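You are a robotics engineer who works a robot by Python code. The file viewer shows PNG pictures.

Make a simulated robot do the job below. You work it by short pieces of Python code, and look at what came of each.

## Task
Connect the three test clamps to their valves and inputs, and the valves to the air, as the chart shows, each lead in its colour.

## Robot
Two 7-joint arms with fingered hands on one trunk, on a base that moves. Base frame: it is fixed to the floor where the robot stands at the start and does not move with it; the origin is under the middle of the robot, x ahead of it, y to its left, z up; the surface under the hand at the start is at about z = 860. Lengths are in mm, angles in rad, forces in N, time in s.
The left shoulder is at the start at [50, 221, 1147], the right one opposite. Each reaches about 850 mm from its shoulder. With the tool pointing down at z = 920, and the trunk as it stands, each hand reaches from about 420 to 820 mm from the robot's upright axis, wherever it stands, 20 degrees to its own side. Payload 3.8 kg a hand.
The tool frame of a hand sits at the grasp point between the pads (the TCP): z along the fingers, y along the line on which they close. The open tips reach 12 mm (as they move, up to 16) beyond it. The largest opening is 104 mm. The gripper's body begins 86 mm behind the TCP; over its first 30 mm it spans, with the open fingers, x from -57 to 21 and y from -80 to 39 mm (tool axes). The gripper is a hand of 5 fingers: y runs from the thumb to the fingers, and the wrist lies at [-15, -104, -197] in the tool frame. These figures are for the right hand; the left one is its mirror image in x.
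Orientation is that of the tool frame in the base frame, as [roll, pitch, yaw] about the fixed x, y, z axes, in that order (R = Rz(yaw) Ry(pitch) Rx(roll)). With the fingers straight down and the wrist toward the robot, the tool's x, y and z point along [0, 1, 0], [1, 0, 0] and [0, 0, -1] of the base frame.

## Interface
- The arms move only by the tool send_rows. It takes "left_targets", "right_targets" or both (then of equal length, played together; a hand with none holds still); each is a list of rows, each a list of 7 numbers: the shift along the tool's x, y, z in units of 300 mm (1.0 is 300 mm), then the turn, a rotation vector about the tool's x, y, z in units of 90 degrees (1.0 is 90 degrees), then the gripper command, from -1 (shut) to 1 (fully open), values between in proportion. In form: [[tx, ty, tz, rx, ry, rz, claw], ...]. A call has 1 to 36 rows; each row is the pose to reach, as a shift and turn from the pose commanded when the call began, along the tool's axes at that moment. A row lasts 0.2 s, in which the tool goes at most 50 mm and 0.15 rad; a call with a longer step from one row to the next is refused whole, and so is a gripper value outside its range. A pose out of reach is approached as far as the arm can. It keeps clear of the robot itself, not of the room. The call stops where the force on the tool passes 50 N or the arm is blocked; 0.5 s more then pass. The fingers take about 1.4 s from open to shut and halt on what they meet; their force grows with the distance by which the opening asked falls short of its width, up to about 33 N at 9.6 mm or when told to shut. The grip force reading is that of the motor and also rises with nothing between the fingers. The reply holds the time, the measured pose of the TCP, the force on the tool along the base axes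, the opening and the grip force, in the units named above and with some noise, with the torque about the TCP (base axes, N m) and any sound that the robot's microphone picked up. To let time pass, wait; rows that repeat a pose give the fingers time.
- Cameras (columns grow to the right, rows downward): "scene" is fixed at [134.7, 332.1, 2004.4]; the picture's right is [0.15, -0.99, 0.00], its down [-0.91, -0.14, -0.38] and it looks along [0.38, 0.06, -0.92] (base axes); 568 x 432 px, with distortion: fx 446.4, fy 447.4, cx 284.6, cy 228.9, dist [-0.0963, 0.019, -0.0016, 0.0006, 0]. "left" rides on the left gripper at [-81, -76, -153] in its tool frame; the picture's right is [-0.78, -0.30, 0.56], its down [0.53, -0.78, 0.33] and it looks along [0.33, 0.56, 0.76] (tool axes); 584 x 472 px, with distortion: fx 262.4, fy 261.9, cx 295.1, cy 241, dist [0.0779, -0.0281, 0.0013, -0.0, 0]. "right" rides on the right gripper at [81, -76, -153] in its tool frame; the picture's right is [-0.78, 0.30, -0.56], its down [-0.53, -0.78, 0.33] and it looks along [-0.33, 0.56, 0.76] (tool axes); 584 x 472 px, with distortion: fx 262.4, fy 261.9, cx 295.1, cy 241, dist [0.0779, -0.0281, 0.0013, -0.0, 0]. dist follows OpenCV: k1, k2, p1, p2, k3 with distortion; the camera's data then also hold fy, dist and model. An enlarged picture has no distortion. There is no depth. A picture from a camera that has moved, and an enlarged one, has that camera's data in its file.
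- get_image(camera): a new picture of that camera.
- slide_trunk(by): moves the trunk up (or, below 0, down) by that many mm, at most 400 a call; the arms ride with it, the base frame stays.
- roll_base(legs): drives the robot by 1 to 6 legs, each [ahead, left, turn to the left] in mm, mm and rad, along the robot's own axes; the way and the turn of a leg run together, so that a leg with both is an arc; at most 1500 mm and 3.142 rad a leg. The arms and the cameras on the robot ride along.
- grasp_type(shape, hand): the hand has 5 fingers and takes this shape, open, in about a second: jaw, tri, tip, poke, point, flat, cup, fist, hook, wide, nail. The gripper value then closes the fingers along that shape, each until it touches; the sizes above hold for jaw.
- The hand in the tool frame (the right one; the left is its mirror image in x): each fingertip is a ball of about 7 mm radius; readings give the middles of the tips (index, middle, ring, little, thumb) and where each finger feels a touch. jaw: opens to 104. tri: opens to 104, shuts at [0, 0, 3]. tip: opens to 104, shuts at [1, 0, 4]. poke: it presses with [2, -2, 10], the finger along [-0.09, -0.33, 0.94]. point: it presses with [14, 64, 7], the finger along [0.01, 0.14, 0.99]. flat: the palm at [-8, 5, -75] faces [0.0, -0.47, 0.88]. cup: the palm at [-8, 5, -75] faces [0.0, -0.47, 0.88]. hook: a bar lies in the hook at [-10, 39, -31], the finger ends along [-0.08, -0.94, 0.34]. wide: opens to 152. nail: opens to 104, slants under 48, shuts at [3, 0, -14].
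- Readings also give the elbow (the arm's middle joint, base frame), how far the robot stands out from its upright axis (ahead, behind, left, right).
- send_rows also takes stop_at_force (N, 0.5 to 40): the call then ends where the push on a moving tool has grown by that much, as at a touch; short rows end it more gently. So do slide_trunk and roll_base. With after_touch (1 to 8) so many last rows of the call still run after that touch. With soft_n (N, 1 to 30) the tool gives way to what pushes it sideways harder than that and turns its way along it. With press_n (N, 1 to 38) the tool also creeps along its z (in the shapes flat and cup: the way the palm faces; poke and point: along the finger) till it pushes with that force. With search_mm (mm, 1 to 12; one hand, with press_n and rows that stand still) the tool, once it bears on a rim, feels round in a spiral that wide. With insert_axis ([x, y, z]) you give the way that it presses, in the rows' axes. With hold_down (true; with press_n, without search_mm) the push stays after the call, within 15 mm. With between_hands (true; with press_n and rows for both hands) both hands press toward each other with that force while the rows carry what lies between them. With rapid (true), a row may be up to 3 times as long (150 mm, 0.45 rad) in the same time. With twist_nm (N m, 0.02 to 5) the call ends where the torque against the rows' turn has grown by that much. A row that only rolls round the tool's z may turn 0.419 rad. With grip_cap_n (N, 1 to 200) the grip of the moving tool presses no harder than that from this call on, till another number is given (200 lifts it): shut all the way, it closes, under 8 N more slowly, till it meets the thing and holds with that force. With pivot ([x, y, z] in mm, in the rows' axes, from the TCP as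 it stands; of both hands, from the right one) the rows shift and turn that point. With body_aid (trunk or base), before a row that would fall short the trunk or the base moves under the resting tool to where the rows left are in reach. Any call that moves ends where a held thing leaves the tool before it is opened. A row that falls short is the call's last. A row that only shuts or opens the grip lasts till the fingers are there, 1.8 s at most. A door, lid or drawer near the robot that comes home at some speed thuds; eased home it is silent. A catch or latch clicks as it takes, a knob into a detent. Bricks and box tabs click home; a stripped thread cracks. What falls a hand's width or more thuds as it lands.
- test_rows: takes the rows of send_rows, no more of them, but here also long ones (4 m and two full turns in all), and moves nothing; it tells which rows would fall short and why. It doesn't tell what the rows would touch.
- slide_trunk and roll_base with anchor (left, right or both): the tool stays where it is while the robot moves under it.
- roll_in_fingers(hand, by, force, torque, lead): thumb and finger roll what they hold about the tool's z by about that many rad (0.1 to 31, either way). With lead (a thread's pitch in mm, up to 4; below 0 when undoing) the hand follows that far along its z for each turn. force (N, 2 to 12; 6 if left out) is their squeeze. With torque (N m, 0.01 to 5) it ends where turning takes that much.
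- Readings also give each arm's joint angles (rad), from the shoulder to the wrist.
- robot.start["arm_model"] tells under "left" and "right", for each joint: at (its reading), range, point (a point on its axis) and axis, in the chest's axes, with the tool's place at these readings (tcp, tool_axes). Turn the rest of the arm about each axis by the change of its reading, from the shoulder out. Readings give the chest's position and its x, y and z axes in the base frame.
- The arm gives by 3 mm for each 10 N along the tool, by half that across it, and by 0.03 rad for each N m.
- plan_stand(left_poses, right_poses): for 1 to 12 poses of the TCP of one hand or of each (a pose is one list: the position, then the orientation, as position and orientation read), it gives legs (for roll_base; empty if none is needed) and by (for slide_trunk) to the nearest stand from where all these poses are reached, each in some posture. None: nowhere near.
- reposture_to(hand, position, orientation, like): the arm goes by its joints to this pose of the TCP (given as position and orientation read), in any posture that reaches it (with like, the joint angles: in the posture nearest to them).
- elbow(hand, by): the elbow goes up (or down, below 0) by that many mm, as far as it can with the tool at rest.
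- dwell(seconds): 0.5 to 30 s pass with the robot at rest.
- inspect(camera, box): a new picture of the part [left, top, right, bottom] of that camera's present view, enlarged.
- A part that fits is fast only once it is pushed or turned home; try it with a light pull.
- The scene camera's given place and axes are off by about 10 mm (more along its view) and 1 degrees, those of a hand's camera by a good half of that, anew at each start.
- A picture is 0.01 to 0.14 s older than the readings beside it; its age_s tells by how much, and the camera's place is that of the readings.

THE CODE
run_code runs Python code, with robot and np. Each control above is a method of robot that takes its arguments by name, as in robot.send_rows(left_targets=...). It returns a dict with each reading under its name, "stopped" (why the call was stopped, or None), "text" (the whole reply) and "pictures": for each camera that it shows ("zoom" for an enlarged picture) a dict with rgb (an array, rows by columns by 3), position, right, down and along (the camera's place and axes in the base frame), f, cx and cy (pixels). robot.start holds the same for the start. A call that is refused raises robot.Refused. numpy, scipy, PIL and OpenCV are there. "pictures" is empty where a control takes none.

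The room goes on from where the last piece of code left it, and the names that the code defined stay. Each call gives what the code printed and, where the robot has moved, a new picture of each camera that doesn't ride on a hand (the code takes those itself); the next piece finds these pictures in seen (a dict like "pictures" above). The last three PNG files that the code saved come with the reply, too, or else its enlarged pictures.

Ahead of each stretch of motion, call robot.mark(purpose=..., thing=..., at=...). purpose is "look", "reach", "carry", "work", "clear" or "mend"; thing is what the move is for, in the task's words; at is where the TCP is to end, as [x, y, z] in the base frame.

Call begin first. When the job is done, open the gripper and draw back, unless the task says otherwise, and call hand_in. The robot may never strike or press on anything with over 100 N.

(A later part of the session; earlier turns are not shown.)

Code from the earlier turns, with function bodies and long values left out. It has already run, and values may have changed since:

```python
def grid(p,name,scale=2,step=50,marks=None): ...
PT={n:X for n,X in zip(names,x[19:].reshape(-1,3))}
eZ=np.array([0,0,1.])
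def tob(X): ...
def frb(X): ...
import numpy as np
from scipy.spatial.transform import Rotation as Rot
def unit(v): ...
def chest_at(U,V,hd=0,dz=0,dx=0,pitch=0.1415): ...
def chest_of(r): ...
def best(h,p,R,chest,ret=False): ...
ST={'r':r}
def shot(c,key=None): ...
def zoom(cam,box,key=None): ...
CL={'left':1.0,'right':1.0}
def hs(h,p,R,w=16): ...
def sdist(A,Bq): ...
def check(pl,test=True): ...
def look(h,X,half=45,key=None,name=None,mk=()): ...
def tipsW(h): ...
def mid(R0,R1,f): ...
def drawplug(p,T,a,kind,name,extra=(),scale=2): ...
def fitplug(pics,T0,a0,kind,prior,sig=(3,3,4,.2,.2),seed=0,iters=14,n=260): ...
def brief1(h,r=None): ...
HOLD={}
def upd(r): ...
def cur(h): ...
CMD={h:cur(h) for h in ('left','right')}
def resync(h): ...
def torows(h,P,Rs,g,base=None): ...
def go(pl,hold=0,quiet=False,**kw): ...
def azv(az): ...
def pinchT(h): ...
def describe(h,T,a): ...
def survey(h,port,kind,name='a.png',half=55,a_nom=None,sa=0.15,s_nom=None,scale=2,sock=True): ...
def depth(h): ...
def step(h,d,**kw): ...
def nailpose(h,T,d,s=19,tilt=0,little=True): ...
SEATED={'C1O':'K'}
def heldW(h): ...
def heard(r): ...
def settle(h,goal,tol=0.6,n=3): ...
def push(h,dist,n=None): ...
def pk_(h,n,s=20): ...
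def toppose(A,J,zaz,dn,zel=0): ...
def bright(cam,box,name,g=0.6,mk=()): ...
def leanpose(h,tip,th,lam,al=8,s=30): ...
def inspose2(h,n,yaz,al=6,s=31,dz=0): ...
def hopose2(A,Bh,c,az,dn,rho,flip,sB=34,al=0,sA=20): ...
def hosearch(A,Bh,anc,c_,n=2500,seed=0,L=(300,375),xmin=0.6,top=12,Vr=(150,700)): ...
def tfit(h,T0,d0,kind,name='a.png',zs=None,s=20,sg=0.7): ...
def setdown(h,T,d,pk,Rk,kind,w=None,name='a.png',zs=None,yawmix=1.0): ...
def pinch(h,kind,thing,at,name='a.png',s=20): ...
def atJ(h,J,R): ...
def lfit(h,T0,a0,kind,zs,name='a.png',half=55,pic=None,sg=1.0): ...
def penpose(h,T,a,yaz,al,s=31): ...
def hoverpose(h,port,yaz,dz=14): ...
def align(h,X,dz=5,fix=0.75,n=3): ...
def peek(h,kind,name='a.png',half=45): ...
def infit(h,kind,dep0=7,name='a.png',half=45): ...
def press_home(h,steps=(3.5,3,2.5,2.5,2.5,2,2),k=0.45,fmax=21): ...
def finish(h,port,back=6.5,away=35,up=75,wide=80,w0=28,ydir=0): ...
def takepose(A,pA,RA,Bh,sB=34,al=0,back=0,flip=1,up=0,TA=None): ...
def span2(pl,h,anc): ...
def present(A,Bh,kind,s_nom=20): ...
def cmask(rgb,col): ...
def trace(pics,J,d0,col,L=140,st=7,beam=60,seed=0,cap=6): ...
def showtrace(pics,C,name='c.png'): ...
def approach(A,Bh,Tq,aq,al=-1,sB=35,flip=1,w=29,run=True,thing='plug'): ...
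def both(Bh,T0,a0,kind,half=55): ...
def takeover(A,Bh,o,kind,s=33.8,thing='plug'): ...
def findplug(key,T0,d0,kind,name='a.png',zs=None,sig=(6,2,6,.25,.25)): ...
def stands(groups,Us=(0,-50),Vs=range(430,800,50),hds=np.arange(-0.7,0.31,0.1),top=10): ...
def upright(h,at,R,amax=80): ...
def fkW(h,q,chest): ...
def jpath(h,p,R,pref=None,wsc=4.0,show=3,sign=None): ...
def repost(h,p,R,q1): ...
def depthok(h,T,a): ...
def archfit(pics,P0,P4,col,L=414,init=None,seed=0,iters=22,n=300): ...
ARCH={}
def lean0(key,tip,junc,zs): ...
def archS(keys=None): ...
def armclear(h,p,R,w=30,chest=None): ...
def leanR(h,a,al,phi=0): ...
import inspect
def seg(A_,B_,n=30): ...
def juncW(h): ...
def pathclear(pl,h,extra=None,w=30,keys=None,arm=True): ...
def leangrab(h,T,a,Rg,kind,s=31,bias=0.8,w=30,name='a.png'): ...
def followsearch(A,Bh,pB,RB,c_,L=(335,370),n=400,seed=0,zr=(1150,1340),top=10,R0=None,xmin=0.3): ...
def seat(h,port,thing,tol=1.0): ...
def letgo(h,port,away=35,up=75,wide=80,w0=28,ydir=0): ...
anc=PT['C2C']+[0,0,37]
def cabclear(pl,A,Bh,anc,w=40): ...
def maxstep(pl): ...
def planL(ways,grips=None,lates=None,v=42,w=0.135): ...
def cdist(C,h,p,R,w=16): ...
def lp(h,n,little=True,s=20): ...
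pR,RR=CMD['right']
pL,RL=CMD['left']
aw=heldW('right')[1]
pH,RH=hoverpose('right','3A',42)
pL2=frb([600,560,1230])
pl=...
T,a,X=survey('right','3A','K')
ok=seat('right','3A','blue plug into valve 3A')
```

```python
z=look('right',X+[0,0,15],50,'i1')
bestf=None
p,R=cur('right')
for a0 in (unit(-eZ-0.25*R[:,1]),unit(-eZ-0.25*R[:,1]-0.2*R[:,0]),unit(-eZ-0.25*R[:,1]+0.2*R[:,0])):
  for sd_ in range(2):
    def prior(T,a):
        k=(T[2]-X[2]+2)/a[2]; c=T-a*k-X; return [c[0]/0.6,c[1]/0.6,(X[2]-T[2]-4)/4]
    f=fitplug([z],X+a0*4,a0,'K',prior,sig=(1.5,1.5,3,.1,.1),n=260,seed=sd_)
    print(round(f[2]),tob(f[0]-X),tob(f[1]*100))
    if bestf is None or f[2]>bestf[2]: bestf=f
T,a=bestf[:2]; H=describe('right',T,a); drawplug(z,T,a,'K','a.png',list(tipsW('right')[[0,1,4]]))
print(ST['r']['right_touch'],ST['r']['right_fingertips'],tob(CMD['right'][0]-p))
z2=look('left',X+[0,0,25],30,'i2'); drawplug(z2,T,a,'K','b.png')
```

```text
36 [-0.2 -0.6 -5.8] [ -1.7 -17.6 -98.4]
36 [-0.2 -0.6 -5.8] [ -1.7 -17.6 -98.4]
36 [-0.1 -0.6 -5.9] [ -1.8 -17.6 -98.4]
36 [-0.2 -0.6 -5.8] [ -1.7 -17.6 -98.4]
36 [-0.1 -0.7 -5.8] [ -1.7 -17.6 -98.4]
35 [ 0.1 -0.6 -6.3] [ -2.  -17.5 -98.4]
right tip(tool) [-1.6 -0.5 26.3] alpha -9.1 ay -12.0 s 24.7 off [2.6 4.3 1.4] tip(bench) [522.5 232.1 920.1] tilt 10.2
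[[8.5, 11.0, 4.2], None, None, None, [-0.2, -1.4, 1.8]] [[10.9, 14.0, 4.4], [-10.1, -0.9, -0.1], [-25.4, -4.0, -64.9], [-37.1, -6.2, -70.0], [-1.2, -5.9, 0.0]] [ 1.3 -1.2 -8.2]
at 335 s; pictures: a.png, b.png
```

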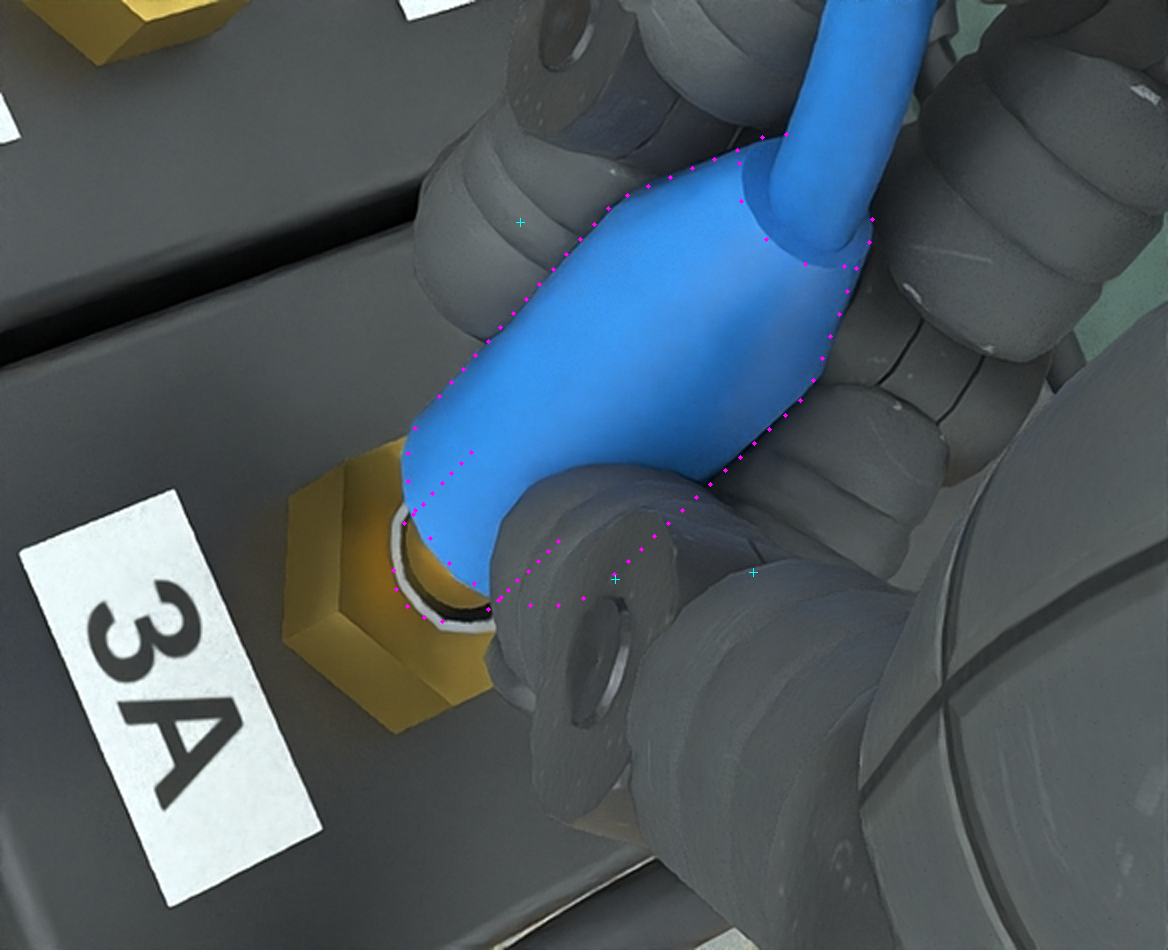

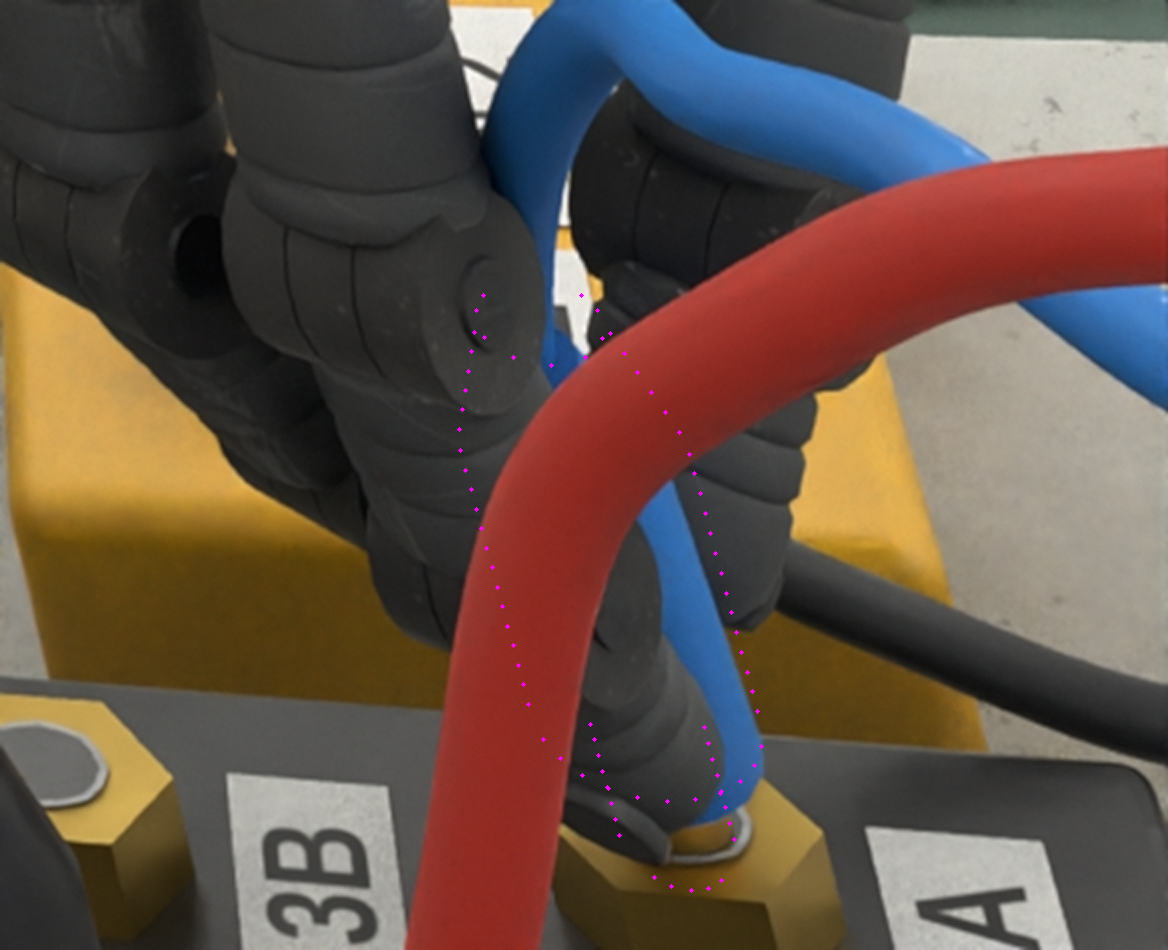

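```python
HOLD['right']=H
def gripoff(h):
    p,R=cur(h); Tt,at=HOLD[h]; m=np.mean(pinchT(h),0); s=(Tt-m)@at; return (p+R@(Tt-at*s)-X)*[1,1,0]
def infit2(h,kind,dep0=6,name='a.png',half=50):
    z=look(h,X+[0,0,15],half,'i1'); p,R=cur(h); bestf=None
    for a0 in (heldW(h)[1],-eZ,unit(-eZ-0.2*R[:,1]),unit(-eZ+0.2*R[:,1]),unit(-eZ-0.2*R[:,0])):
        def prior(T,a):
            k=(T[2]-X[2]+2)/a[2]; c=T-a*k-X; return [c[0]/0.6,c[1]/0.6,(X[2]-T[2]-dep0)/4]
        f=fitplug([z],X+a0*dep0,a0,kind,prior,sig=(1.5,1.5,3,.1,.1),n=220)
        if bestf is None or f[2]>bestf[2]: bestf=f
    T,a,sc,sd=bestf; print('score %.0f'%sc,'tip-hole',tob(T-X),'axis',tob(a*100)); HOLD[h]=describe(h,T,a); drawplug(z,T,a,kind,name,list(tipsW(h)[[0,1,4]])); print('gripoff',tob(gripoff(h))); return T,a
g=gripoff('right'); print(tob(g))
robot.mark(purpose='mend',thing='blue plug, tilted in valve 3A',at=(cur('right')[0]-g).tolist())
step('right',-g*1.0+[0,0,5.5])
T,a=infit2('right','K')
```

```text
[0.2 3.7 0. ]
tip [ 0.5 -1.8 -4.6] F [-1.2  2.8  6.5] g 17.6 None [] [[9.1, 11.9, 3.9], [-1.3, -2.1, 0.9]]
score 36 tip-hole [ 0.2 -0.5 -5. ] axis [ -1.5 -13.  -99.1]
right tip(tool) [-0.4  0.1 26.8] alpha -7.4 ay -10.1 s 25.2 off [2.4 4.1 1. ] tip(bench) [522.9 232.3 920.9] tilt 7.5
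gripoff [0.6 2.8 0. ]
at 335 s; pictures: scene, a.png
```

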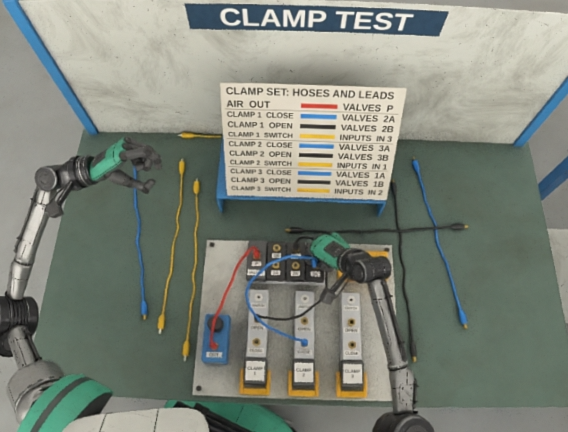

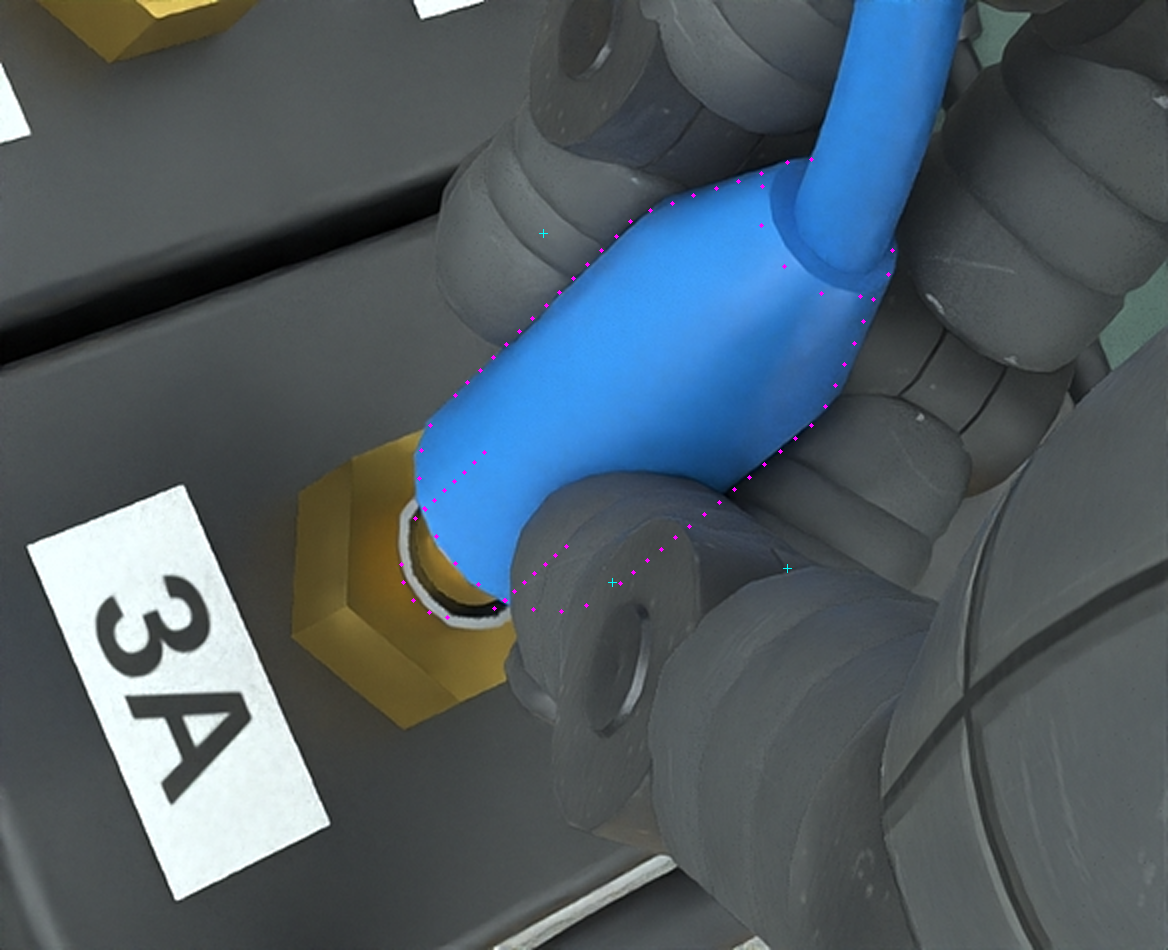

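```python
def straighten(h,T,a,fix=1.0,dz=0,k=0.35):
    ax=np.cross(a,-eZ); ang=np.arcsin(np.linalg.norm(ax))*fix; Q=Rot.from_rotvec(unit(ax)*ang); piv=T-a*3
    F=np.array(ST['r'][h+'_ft_force'])*[1,1,0]; p,R=CMD[h]; P=[];Rs=[]
    for f in (0.5,1,1):
        Qf=Rot.from_rotvec(Q.as_rotvec()*f); P.append(piv+Qf.apply(p-piv)+f*(F*k+eZ*dz)); Rs.append(Qf.as_matrix()@R)
    r=upd(robot.send_rows(**{h+'_targets':torows(h,np.array(P),Rot.from_matrix(Rs),np.full(3,CL[h]))})); CMD[h]=(P[-1],Rs[-1])
    print('tip',depth(h),'F',tob(r[h+'_ft_force']),'g',r[h+'_grip_force'],r['stopped'],heard(r))
straighten('right',T,a,1.05)
T,a=infit2('right','K')
```

```text
tip [ 0.9  1.2 -5.1] F [-1.1  1.6  5.4] g 18.0 None []
score 32 tip-hole [ 0.2  0.  -4.3] axis [  -0.6   -2.5 -100. ]
right tip(tool) [-0.7 -1.1 25.6] alpha -8.5 ay -11.4 s 24.3 off [3.  2.5 1. ] tip(bench) [522.9 232.8 921.5] tilt 1.5
gripoff [0.3 0.6 0. ]
at 337 s; pictures: scene, a.png
```

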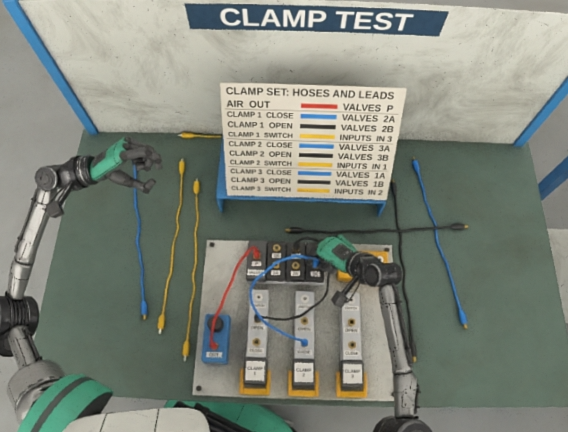

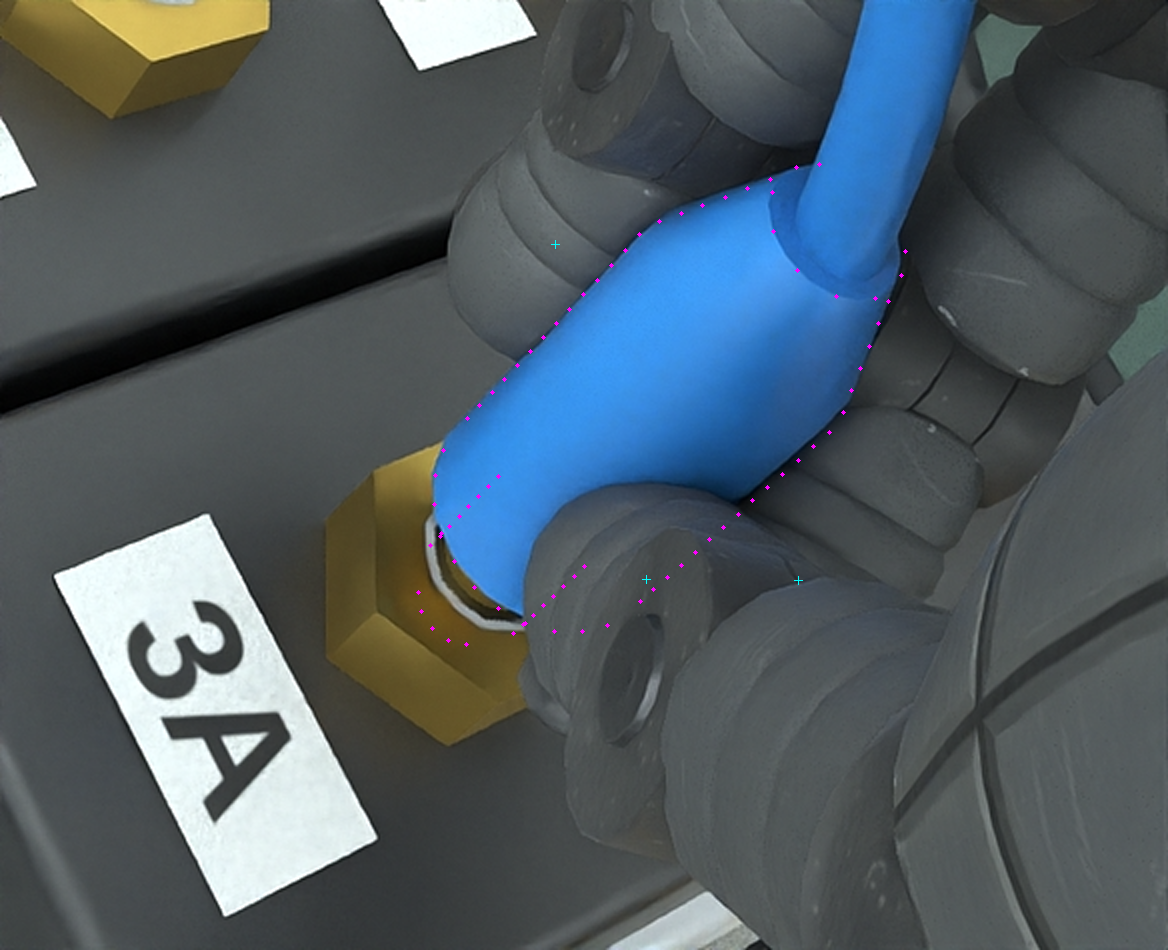

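```python
def press2(h,steps=(3.5,3,2.5,2.5,2,2),fmax=17,kp=0.55,kf=0.2):
    for dz in steps:
        F=np.array(ST['r'][h+'_ft_force']); lat=F*[1,1,0]; g=gripoff(h); lat=lat*kf*(np.linalg.norm(lat)>1.2)-g*kp*(np.linalg.norm(g)>0.6)
        p,R=CMD[h]; P=p+np.outer([0.6,1],lat-eZ*dz); r=upd(robot.send_rows(**{h+'_targets':torows(h,P,Rot.from_matrix([R]*2),np.full(2,CL[h]))})); CMD[h]=(P[-1],R)
        print('tip',depth(h),'grip',tob(gripoff(h))[:2],'F',tob(r[h+'_ft_force']),'g',r[h+'_grip_force'],r['stopped'],heard(r))
        if heard(r): return True
        if r[h+'_ft_force'][2]>fmax or r['stopped']: return False
    return False
robot.mark(purpose='work',thing='blue plug into valve 3A',at=(cur('right')[0]-[0,0,9]).tolist())
print(press2('right',steps=(3,3,3,2.5,2.5,2),fmax=15))
T,a=infit2('right','K',dep0=11)
```

```text
tip [-0.6 -0.9 -6.2] grip [-0.5 -0.4] F [-0.5  2.3  7.8] g 17.8 None []
tip [-1.3 -0.6 -7. ] grip [-1.3 -0. ] F [-0.6  1.4 10.3] g 18.3 None []
tip [-1.6  0.1 -8.2] grip [-1.6  0.6] F [-1.6 -0.4 14.7] g 17.7 None []
tip [ -0.9  -0.1 -11.9] grip [-0.9  0.4] F [-3.4 -0.5 12.1] g 18.5 None ['heard: snap']
True
score 32 tip-hole [  0.1   0.3 -12.5] axis [  -0.3   -2.8 -100. ]
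right tip(tool) [-1.2 -0.2 26.4] alpha -8.6 ay -11.8 s 24.7 off [2.4 4.  1.2] tip(bench) [522.8 233.  913.3] tilt 1.6
gripoff [0.2 1.  0. ]
at 340 s; pictures: scene, a.png
```

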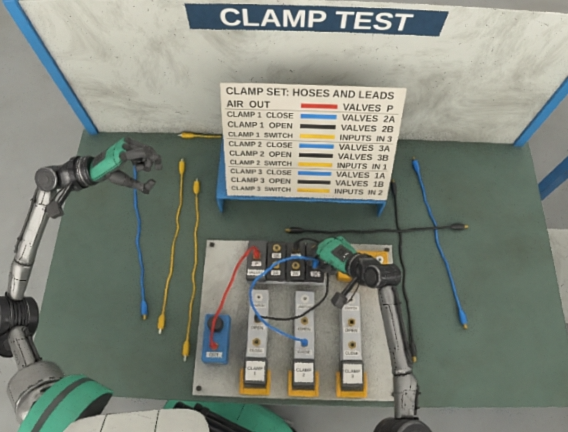

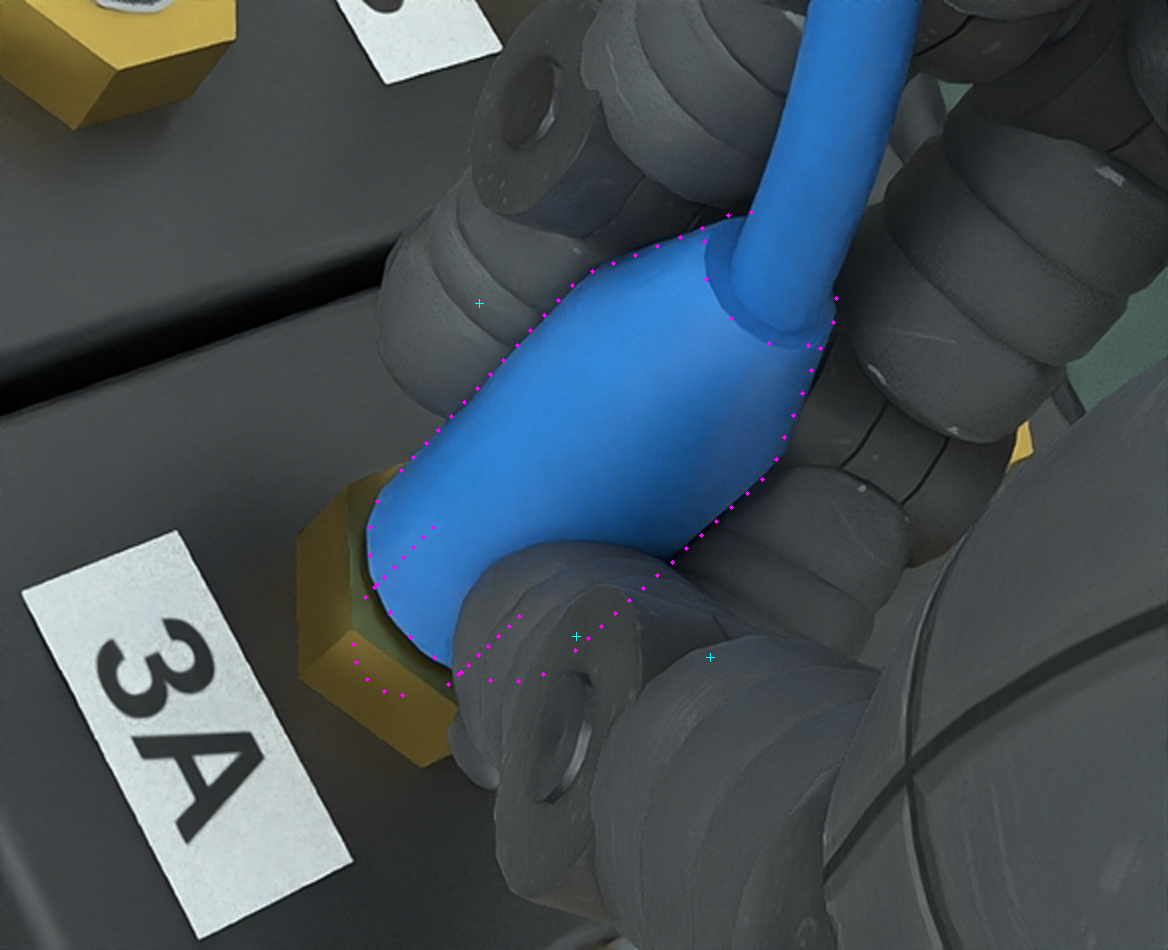

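```python
SEATED['3A']='B'
def seat(h,port,thing):
    robot.mark(purpose='work',thing=thing,at=(X-[0,0,13.4]-cur(h)[1]@HOLD[h][0]).tolist())
    align(h,X); e=frb(depth(h)); lat=-e*[1,1,0]*(0.6 if np.linalg.norm(e[:2])>0.5 else 0)
    if np.linalg.norm(e[:2])>2.0:
        step(h,lat); e=frb(depth(h)); lat=-e*[1,1,0]*(0.5 if np.linalg.norm(e[:2])>0.7 else 0)
    p,R=CMD[h]; dz=e[2]+4.5; P=np.array([p+lat-eZ*dz*f for f in (0.25,0.55,0.85,1,1)])
    r=upd(robot.send_rows(**{h+'_targets':torows(h,P,Rot.from_matrix([R]*5),np.full(5,CL[h]))})); CMD[h]=(P[-1],R); d=depth(h); F=r[h+'_ft_force'][2]; print('tip',d,'F',tob(r[h+'_ft_force']))
    if d[2]>-1.5 and F>3: print('ON RIM'); return False
    T,a=infit2(h,KIND,dep0=3)
    return T,a
def drive(h,kind,T,a,fmax=16):
    if np.degrees(np.arccos(-a[2]))>3: straighten(h,T,a,0.85)
    ok=press2(h,steps=(3.5,3.5,3,3,2.5,2.5,2),fmax=fmax); T,a=infit2(h,kind,dep0=12); return ok,T,a
finish('right','3A',back=8,away=30,up=110)
grid(shot('right','r'),'a.png'); grid(shot('left','l'),'b.png')
```

```text
pull: tip [ -1.3  -1.3 -12. ] F [-2.4  2.2 -0.1] []
t 341.4 None [] right [521.6 227.2 941.3] F [-0.1, 0.7, 0.0] w 27.9 g 0.2 tips [8.3, 20.4, 4.9] [-0.5, -22.4, 2.7] touch []
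["right joints allow a turn about the tool's z of: [2.618, -0.524]"]
err [-0.4  0.8 -0.1] 0.003 t 343.5 None [] right [ 542.8  203.3 1049.1] F [0.3, -0.4, 0.2] w 80.2 g 0.1 tips [8.3, 46.1, 4.6] [-0.5, -48.0, 2.8] touch []
at 343 s; pictures: scene, a.png, b.png
```

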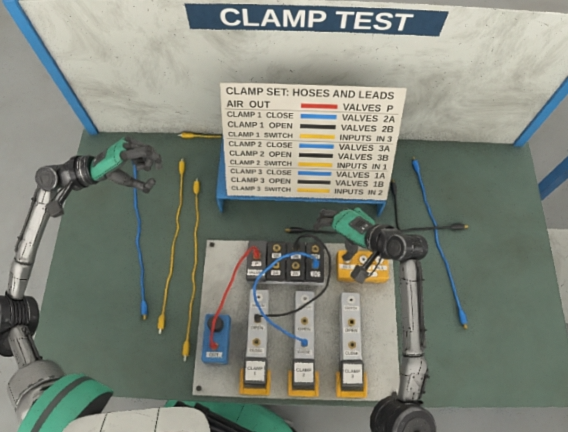

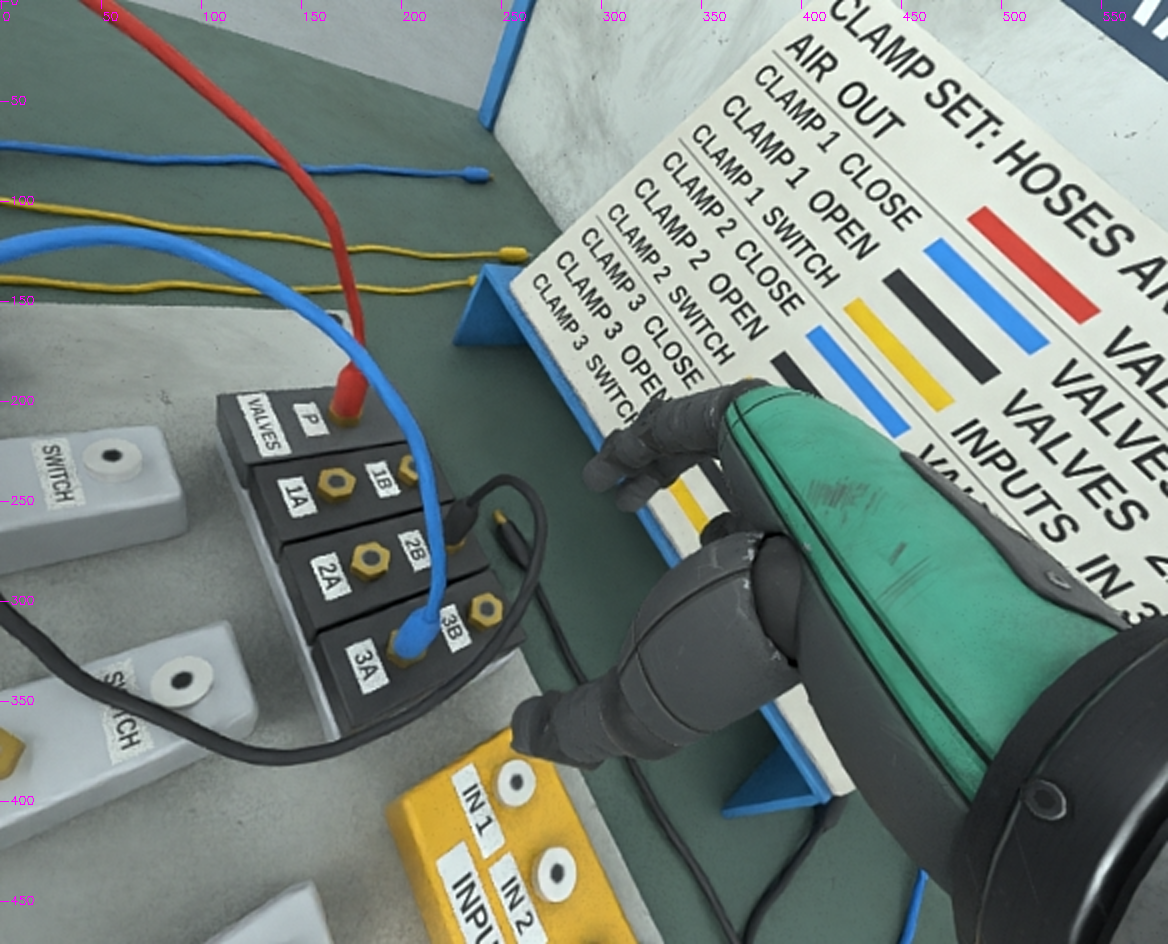

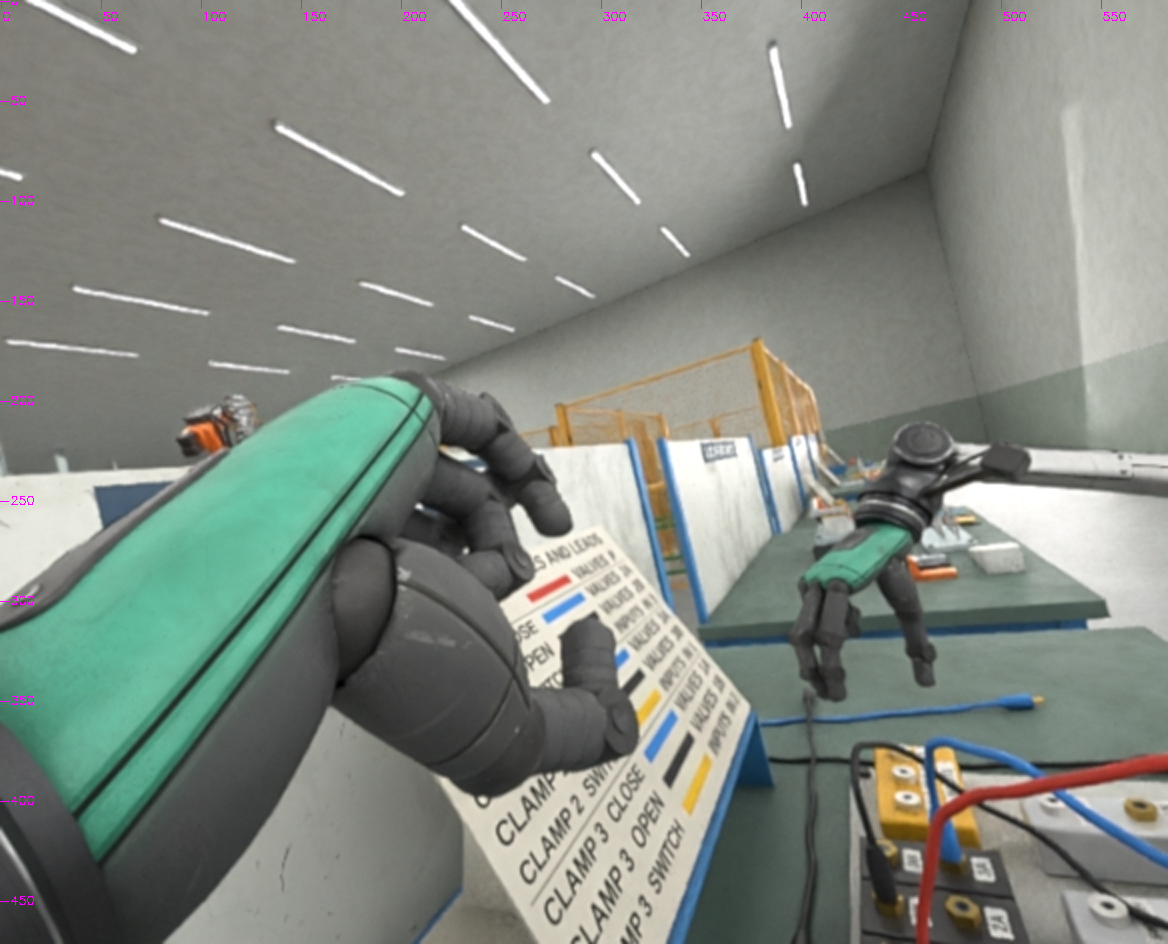

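```python
s=zoom('scene',[110,130,410,375],'sz'); grid(s,'a.png')
r_=shot('right','r'); l_=shot('left','l')
C,c=archfit([s,r_,l_],PT['C2C']+[0,0,37],PT['3A']+[0,0,37],'B' if 'B' in inspect.getsource(cmask) else 'blue',init=np.array([frb([340,380,1000]),frb([480,420,1060]),frb([540,270,1050])])); print(c,[tob(x).round().tolist() for x in C[::4]]); ARCH['B1']=C
showtrace([s,r_],C,'b.png')
```

```text
64.31250815718823 [[328.0, 261.0, 957.0], [362.0, 333.0, 977.0], [394.0, 369.0, 1003.0], [425.0, 379.0, 1027.0], [453.0, 369.0, 1046.0], [477.0, 348.0, 1057.0], [496.0, 321.0, 1056.0], [511.0, 293.0, 1043.0], [520.0, 267.0, 1021.0], [524.0, 246.0, 990.0]]
at 343 s; pictures: a.png, b.png
```

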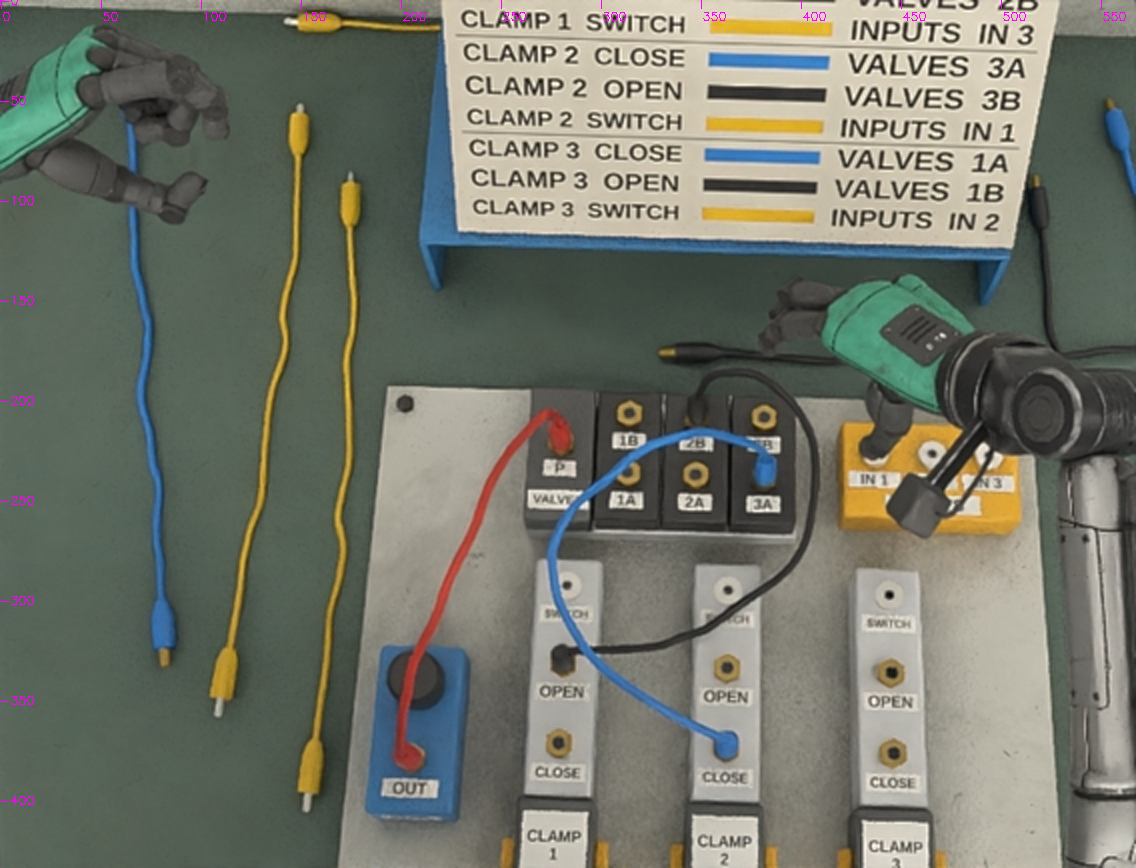

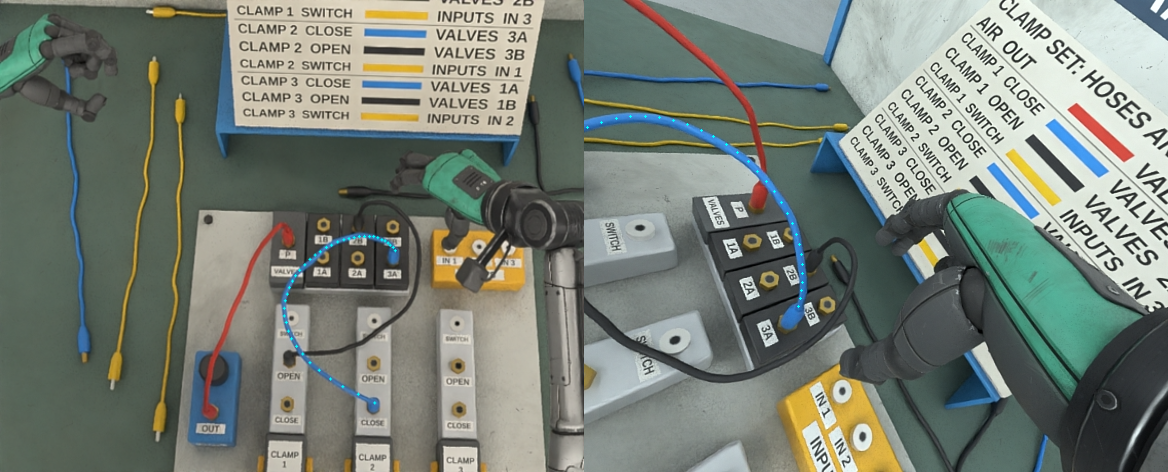

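```python
def sc_(h,c_,cands): 
    s=[(round(float(best(h,*pr,c_)),2),lab) for lab,pr in cands]; return max(s,key=lambda x:x[0])
for st in ((0,529,-0.4),(0,529,-0.25),(0,529,-0.1),(0,529,0.05),(0,580,-0.3),(0,580,-0.15),(0,630,-0.3),(0,630,-0.15),(0,480,-0.1)):
    c_=chest_at(*st); row=[(n,round(float(best('left',*lp('left',n),c_)),2)) for n in ('Y1n','BVn')]
    row.append(('lean',[round(float(best('right',*leanpose('right',[500,680,863],th,25,4),c_)),2) for th in (60,90)]))
    for n in ('C1S','C2S','C3S','IN1','IN3','C3C','1A'): row.append((n,[round(float(best('right',*inspose2('right',n,y,0),c_)),2) for y in (20,45,70)]))
    print(st,row)
```

```text
(0, 529, -0.4) [('Y1n', 0.2), ('BVn', 0.25), ('lean', [0.0, 0.17]), ('C1S', [0.51, 0.64, 0.83]), ('C2S', [0.56, 0.72, 0.81]), ('C3S', [0.74, 0.9, 0.75]), ('IN1', [0.94, 0.64, 0.06]), ('IN3', [0.68, 0.2, -1.0]), ('C3C', [0.35, 0.53, 0.72]), ('1A', [0.88, 0.89, 0.77])]
(0, 529, -0.25) [('Y1n', 0.33), ('BVn', 0.26), ('lean', [0.17, 0.36]), ('C1S', [0.38, 0.49, 0.67]), ('C2S', [0.42, 0.58, 0.78]), ('C3S', [0.6, 0.79, 0.74]), ('IN1', [1.02, 0.88, 0.52]), ('IN3', [0.89, 0.57, -1.0]), ('C3C', [0.24, 0.42, 0.6]), ('1A', [0.73, 0.88, 0.85])]
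(0, 529, -0.1) [('Y1n', 0.36), ('BVn', 0.32), ('lean', [0.35, 0.54]), ('C1S', [0.25, 0.36, 0.53]), ('C2S', [0.29, 0.45, 0.64]), ('C3S', [0.49, 0.67, 0.71]), ('IN1', [0.89, 0.92, 0.73]), ('IN3', [1.02, 0.78, 0.38]), ('C3C', [0.15, 0.33, 0.5]), ('1A', [0.58, 0.72, 0.87])]
(0, 529, 0.05) [('Y1n', 0.36), ('BVn', 0.37), ('lean', [0.49, 0.73]), ('C1S', [0.12, 0.23, 0.4]), ('C2S', [0.18, 0.34, 0.52]), ('C3S', [0.39, 0.57, 0.77]), ('IN1', [0.76, 0.92, 0.73]), ('IN3', [0.98, 0.81, 0.58]), ('C3C', [0.09, 0.26, 0.42]), ('1A', [0.44, 0.58, 0.77])]
(0, 580, -0.3) [('Y1n', 0.33), ('BVn', 0.31), ('lean', [0.29, 0.46]), ('C1S', [0.42, 0.56, 0.75]), ('C2S', [0.53, 0.7, 0.82]), ('C3S', [0.77, 0.87, 0.69]), ('IN1', [0.93, 0.63, 0.0]), ('IN3', [0.62, -0.01, -1.0]), ('C3C', [0.41, 0.6, 0.66]), ('1A', [0.8, 0.97, 0.84])]
(0, 580, -0.15) [('Y1n', 0.37), ('BVn', 0.32), ('lean', [0.46, 0.65]), ('C1S', [0.29, 0.42, 0.61]), ('C2S', [0.4, 0.57, 0.77]), ('C3S', [0.65, 0.85, 0.68]), ('IN1', [1.03, 0.85, 0.48]), ('IN3', [0.82, 0.45, -1.0]), ('C3C', [0.32, 0.5, 0.68]), ('1A', [0.65, 0.81, 0.81])]
(0, 630, -0.3) [('Y1n', 0.38), ('BVn', 0.32), ('lean', [0.45, 0.61]), ('C1S', [0.45, 0.61, 0.81]), ('C2S', [0.62, 0.81, 0.75]), ('C3S', [0.91, 0.85, 0.58]), ('IN1', [0.76, 0.36, -1.0]), ('IN3', [0.29, -1.0, -1.0]), ('C3C', [0.56, 0.76, 0.62]), ('1A', [0.85, 0.99, 0.81])]
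(0, 630, -0.15) [('Y1n', 0.39), ('BVn', 0.36), ('lean', [0.59, 0.68]), ('C1S', [0.32, 0.47, 0.66]), ('C2S', [0.49, 0.68, 0.78]), ('C3S', [0.79, 0.81, 0.58]), ('IN1', [0.95, 0.64, 0.07]), ('IN3', [0.58, -1.0, -1.0]), ('C3C', [0.48, 0.67, 0.72]), ('1A', [0.7, 0.88, 0.82])]
(0, 480, -0.1) [('Y1n', 0.33), ('BVn', 0.27), ('lean', [0.17, 0.38]), ('C1S', [0.27, 0.37, 0.53]), ('C2S', [0.26, 0.39, 0.57]), ('C3S', [0.39, 0.56, 0.76]), ('IN1', [0.8, 0.96, 0.77]), ('IN3', [0.97, 0.87, 0.64]), ('C3C', [0.04, 0.2, 0.37]), ('1A', [0.58, 0.71, 0.9])]
at 343 s; pictures: none, as the robot has not moved
```

```python
z=look('scene',frb([350,620,868]),45,'ys'); grid(z,'b.png')
TY,dY=findplug('ys',frb([349,625,868]),azv(176),'Y','a.png')
TB,dB_=findplug('ys',frb([382,674,868]),azv(-171),'K',None)
TY2,dY2=findplug('ys',frb([275,556,868]),azv(178),'Y',None)
pk,Rk=nailpose('left',TY,dY,20,0)
robot.mark(purpose='reach',thing='yellow lead, near plug',at=pk.tolist())
r=upd(robot.roll_base(legs=[[0,0,0.3]],anchor='right')); resync('left'); resync('right'); ch=chest_of(r); print(r['stopped'],[l for l in r['text'].split('\n') if 'heading' in l]); brief1('left'); brief1('right')
ph=pk+[0,0,115]
q1=jpath('left',ph,Rk,sign=1)
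print(armclear('left',pk,Rk,24),armclear('left',ph,Rk,24))
```

```text
plug [347.4 626.6 869. ] az 178 score 59
plug [382.3 669.2 869.4] az -167 score 48
plug [282.8 555.3 869. ] az 179 score 61
None ['robot x, y, heading: [-62.3, 531.0, 0.013]']
t 346.4 None [] left [ 566.4  733.6 1233.2] F [0.2, -0.2, -0.1] w 30.7 g 0.1 tips [-3.0, 21.8, -13.8] [-2.6, -22.8, -15.0] touch []
t 346.4 None [] right [ 540.2  201.2 1050.6] F [0.6, -0.8, 0.5] w 80.4 g 0.2 tips [8.3, 46.1, 4.6] [-0.5, -48.0, 2.8] touch []
from [0.86, 1.09, -0.2, 1.6, 2.48, -0.92, -0.63] to [2.44, 0.37, -2.19, 2.13, -1.14, 1.66, -0.09] margin 0.35
[([566.0, 734.0, 1233.0], 315.8, 156, 515), ([636.0, 675.0, 1223.0], 282.5, 157, 458), ([659.0, 607.0, 1267.0], 243.4, 171, 410), ([609.0, 514.0, 1333.0], 270.2, 198, 354), ([483.0, 412.0, 1353.0], 232.1, 233, 252), ([333.0, 349.0, 1277.0], 193.2, 256, 184), ([243.0, 372.0, 1125.0], 154.3, 250, 192), ([264.0, 481.0, 991.0], 66.4, 232, 267), ([365.0, 626.0, 969.0], 85.3, 222, 282)]
(0.35, 6, 81) (0.35, 68, 143)
at 346 s; pictures: scene, b.png, a.png
```

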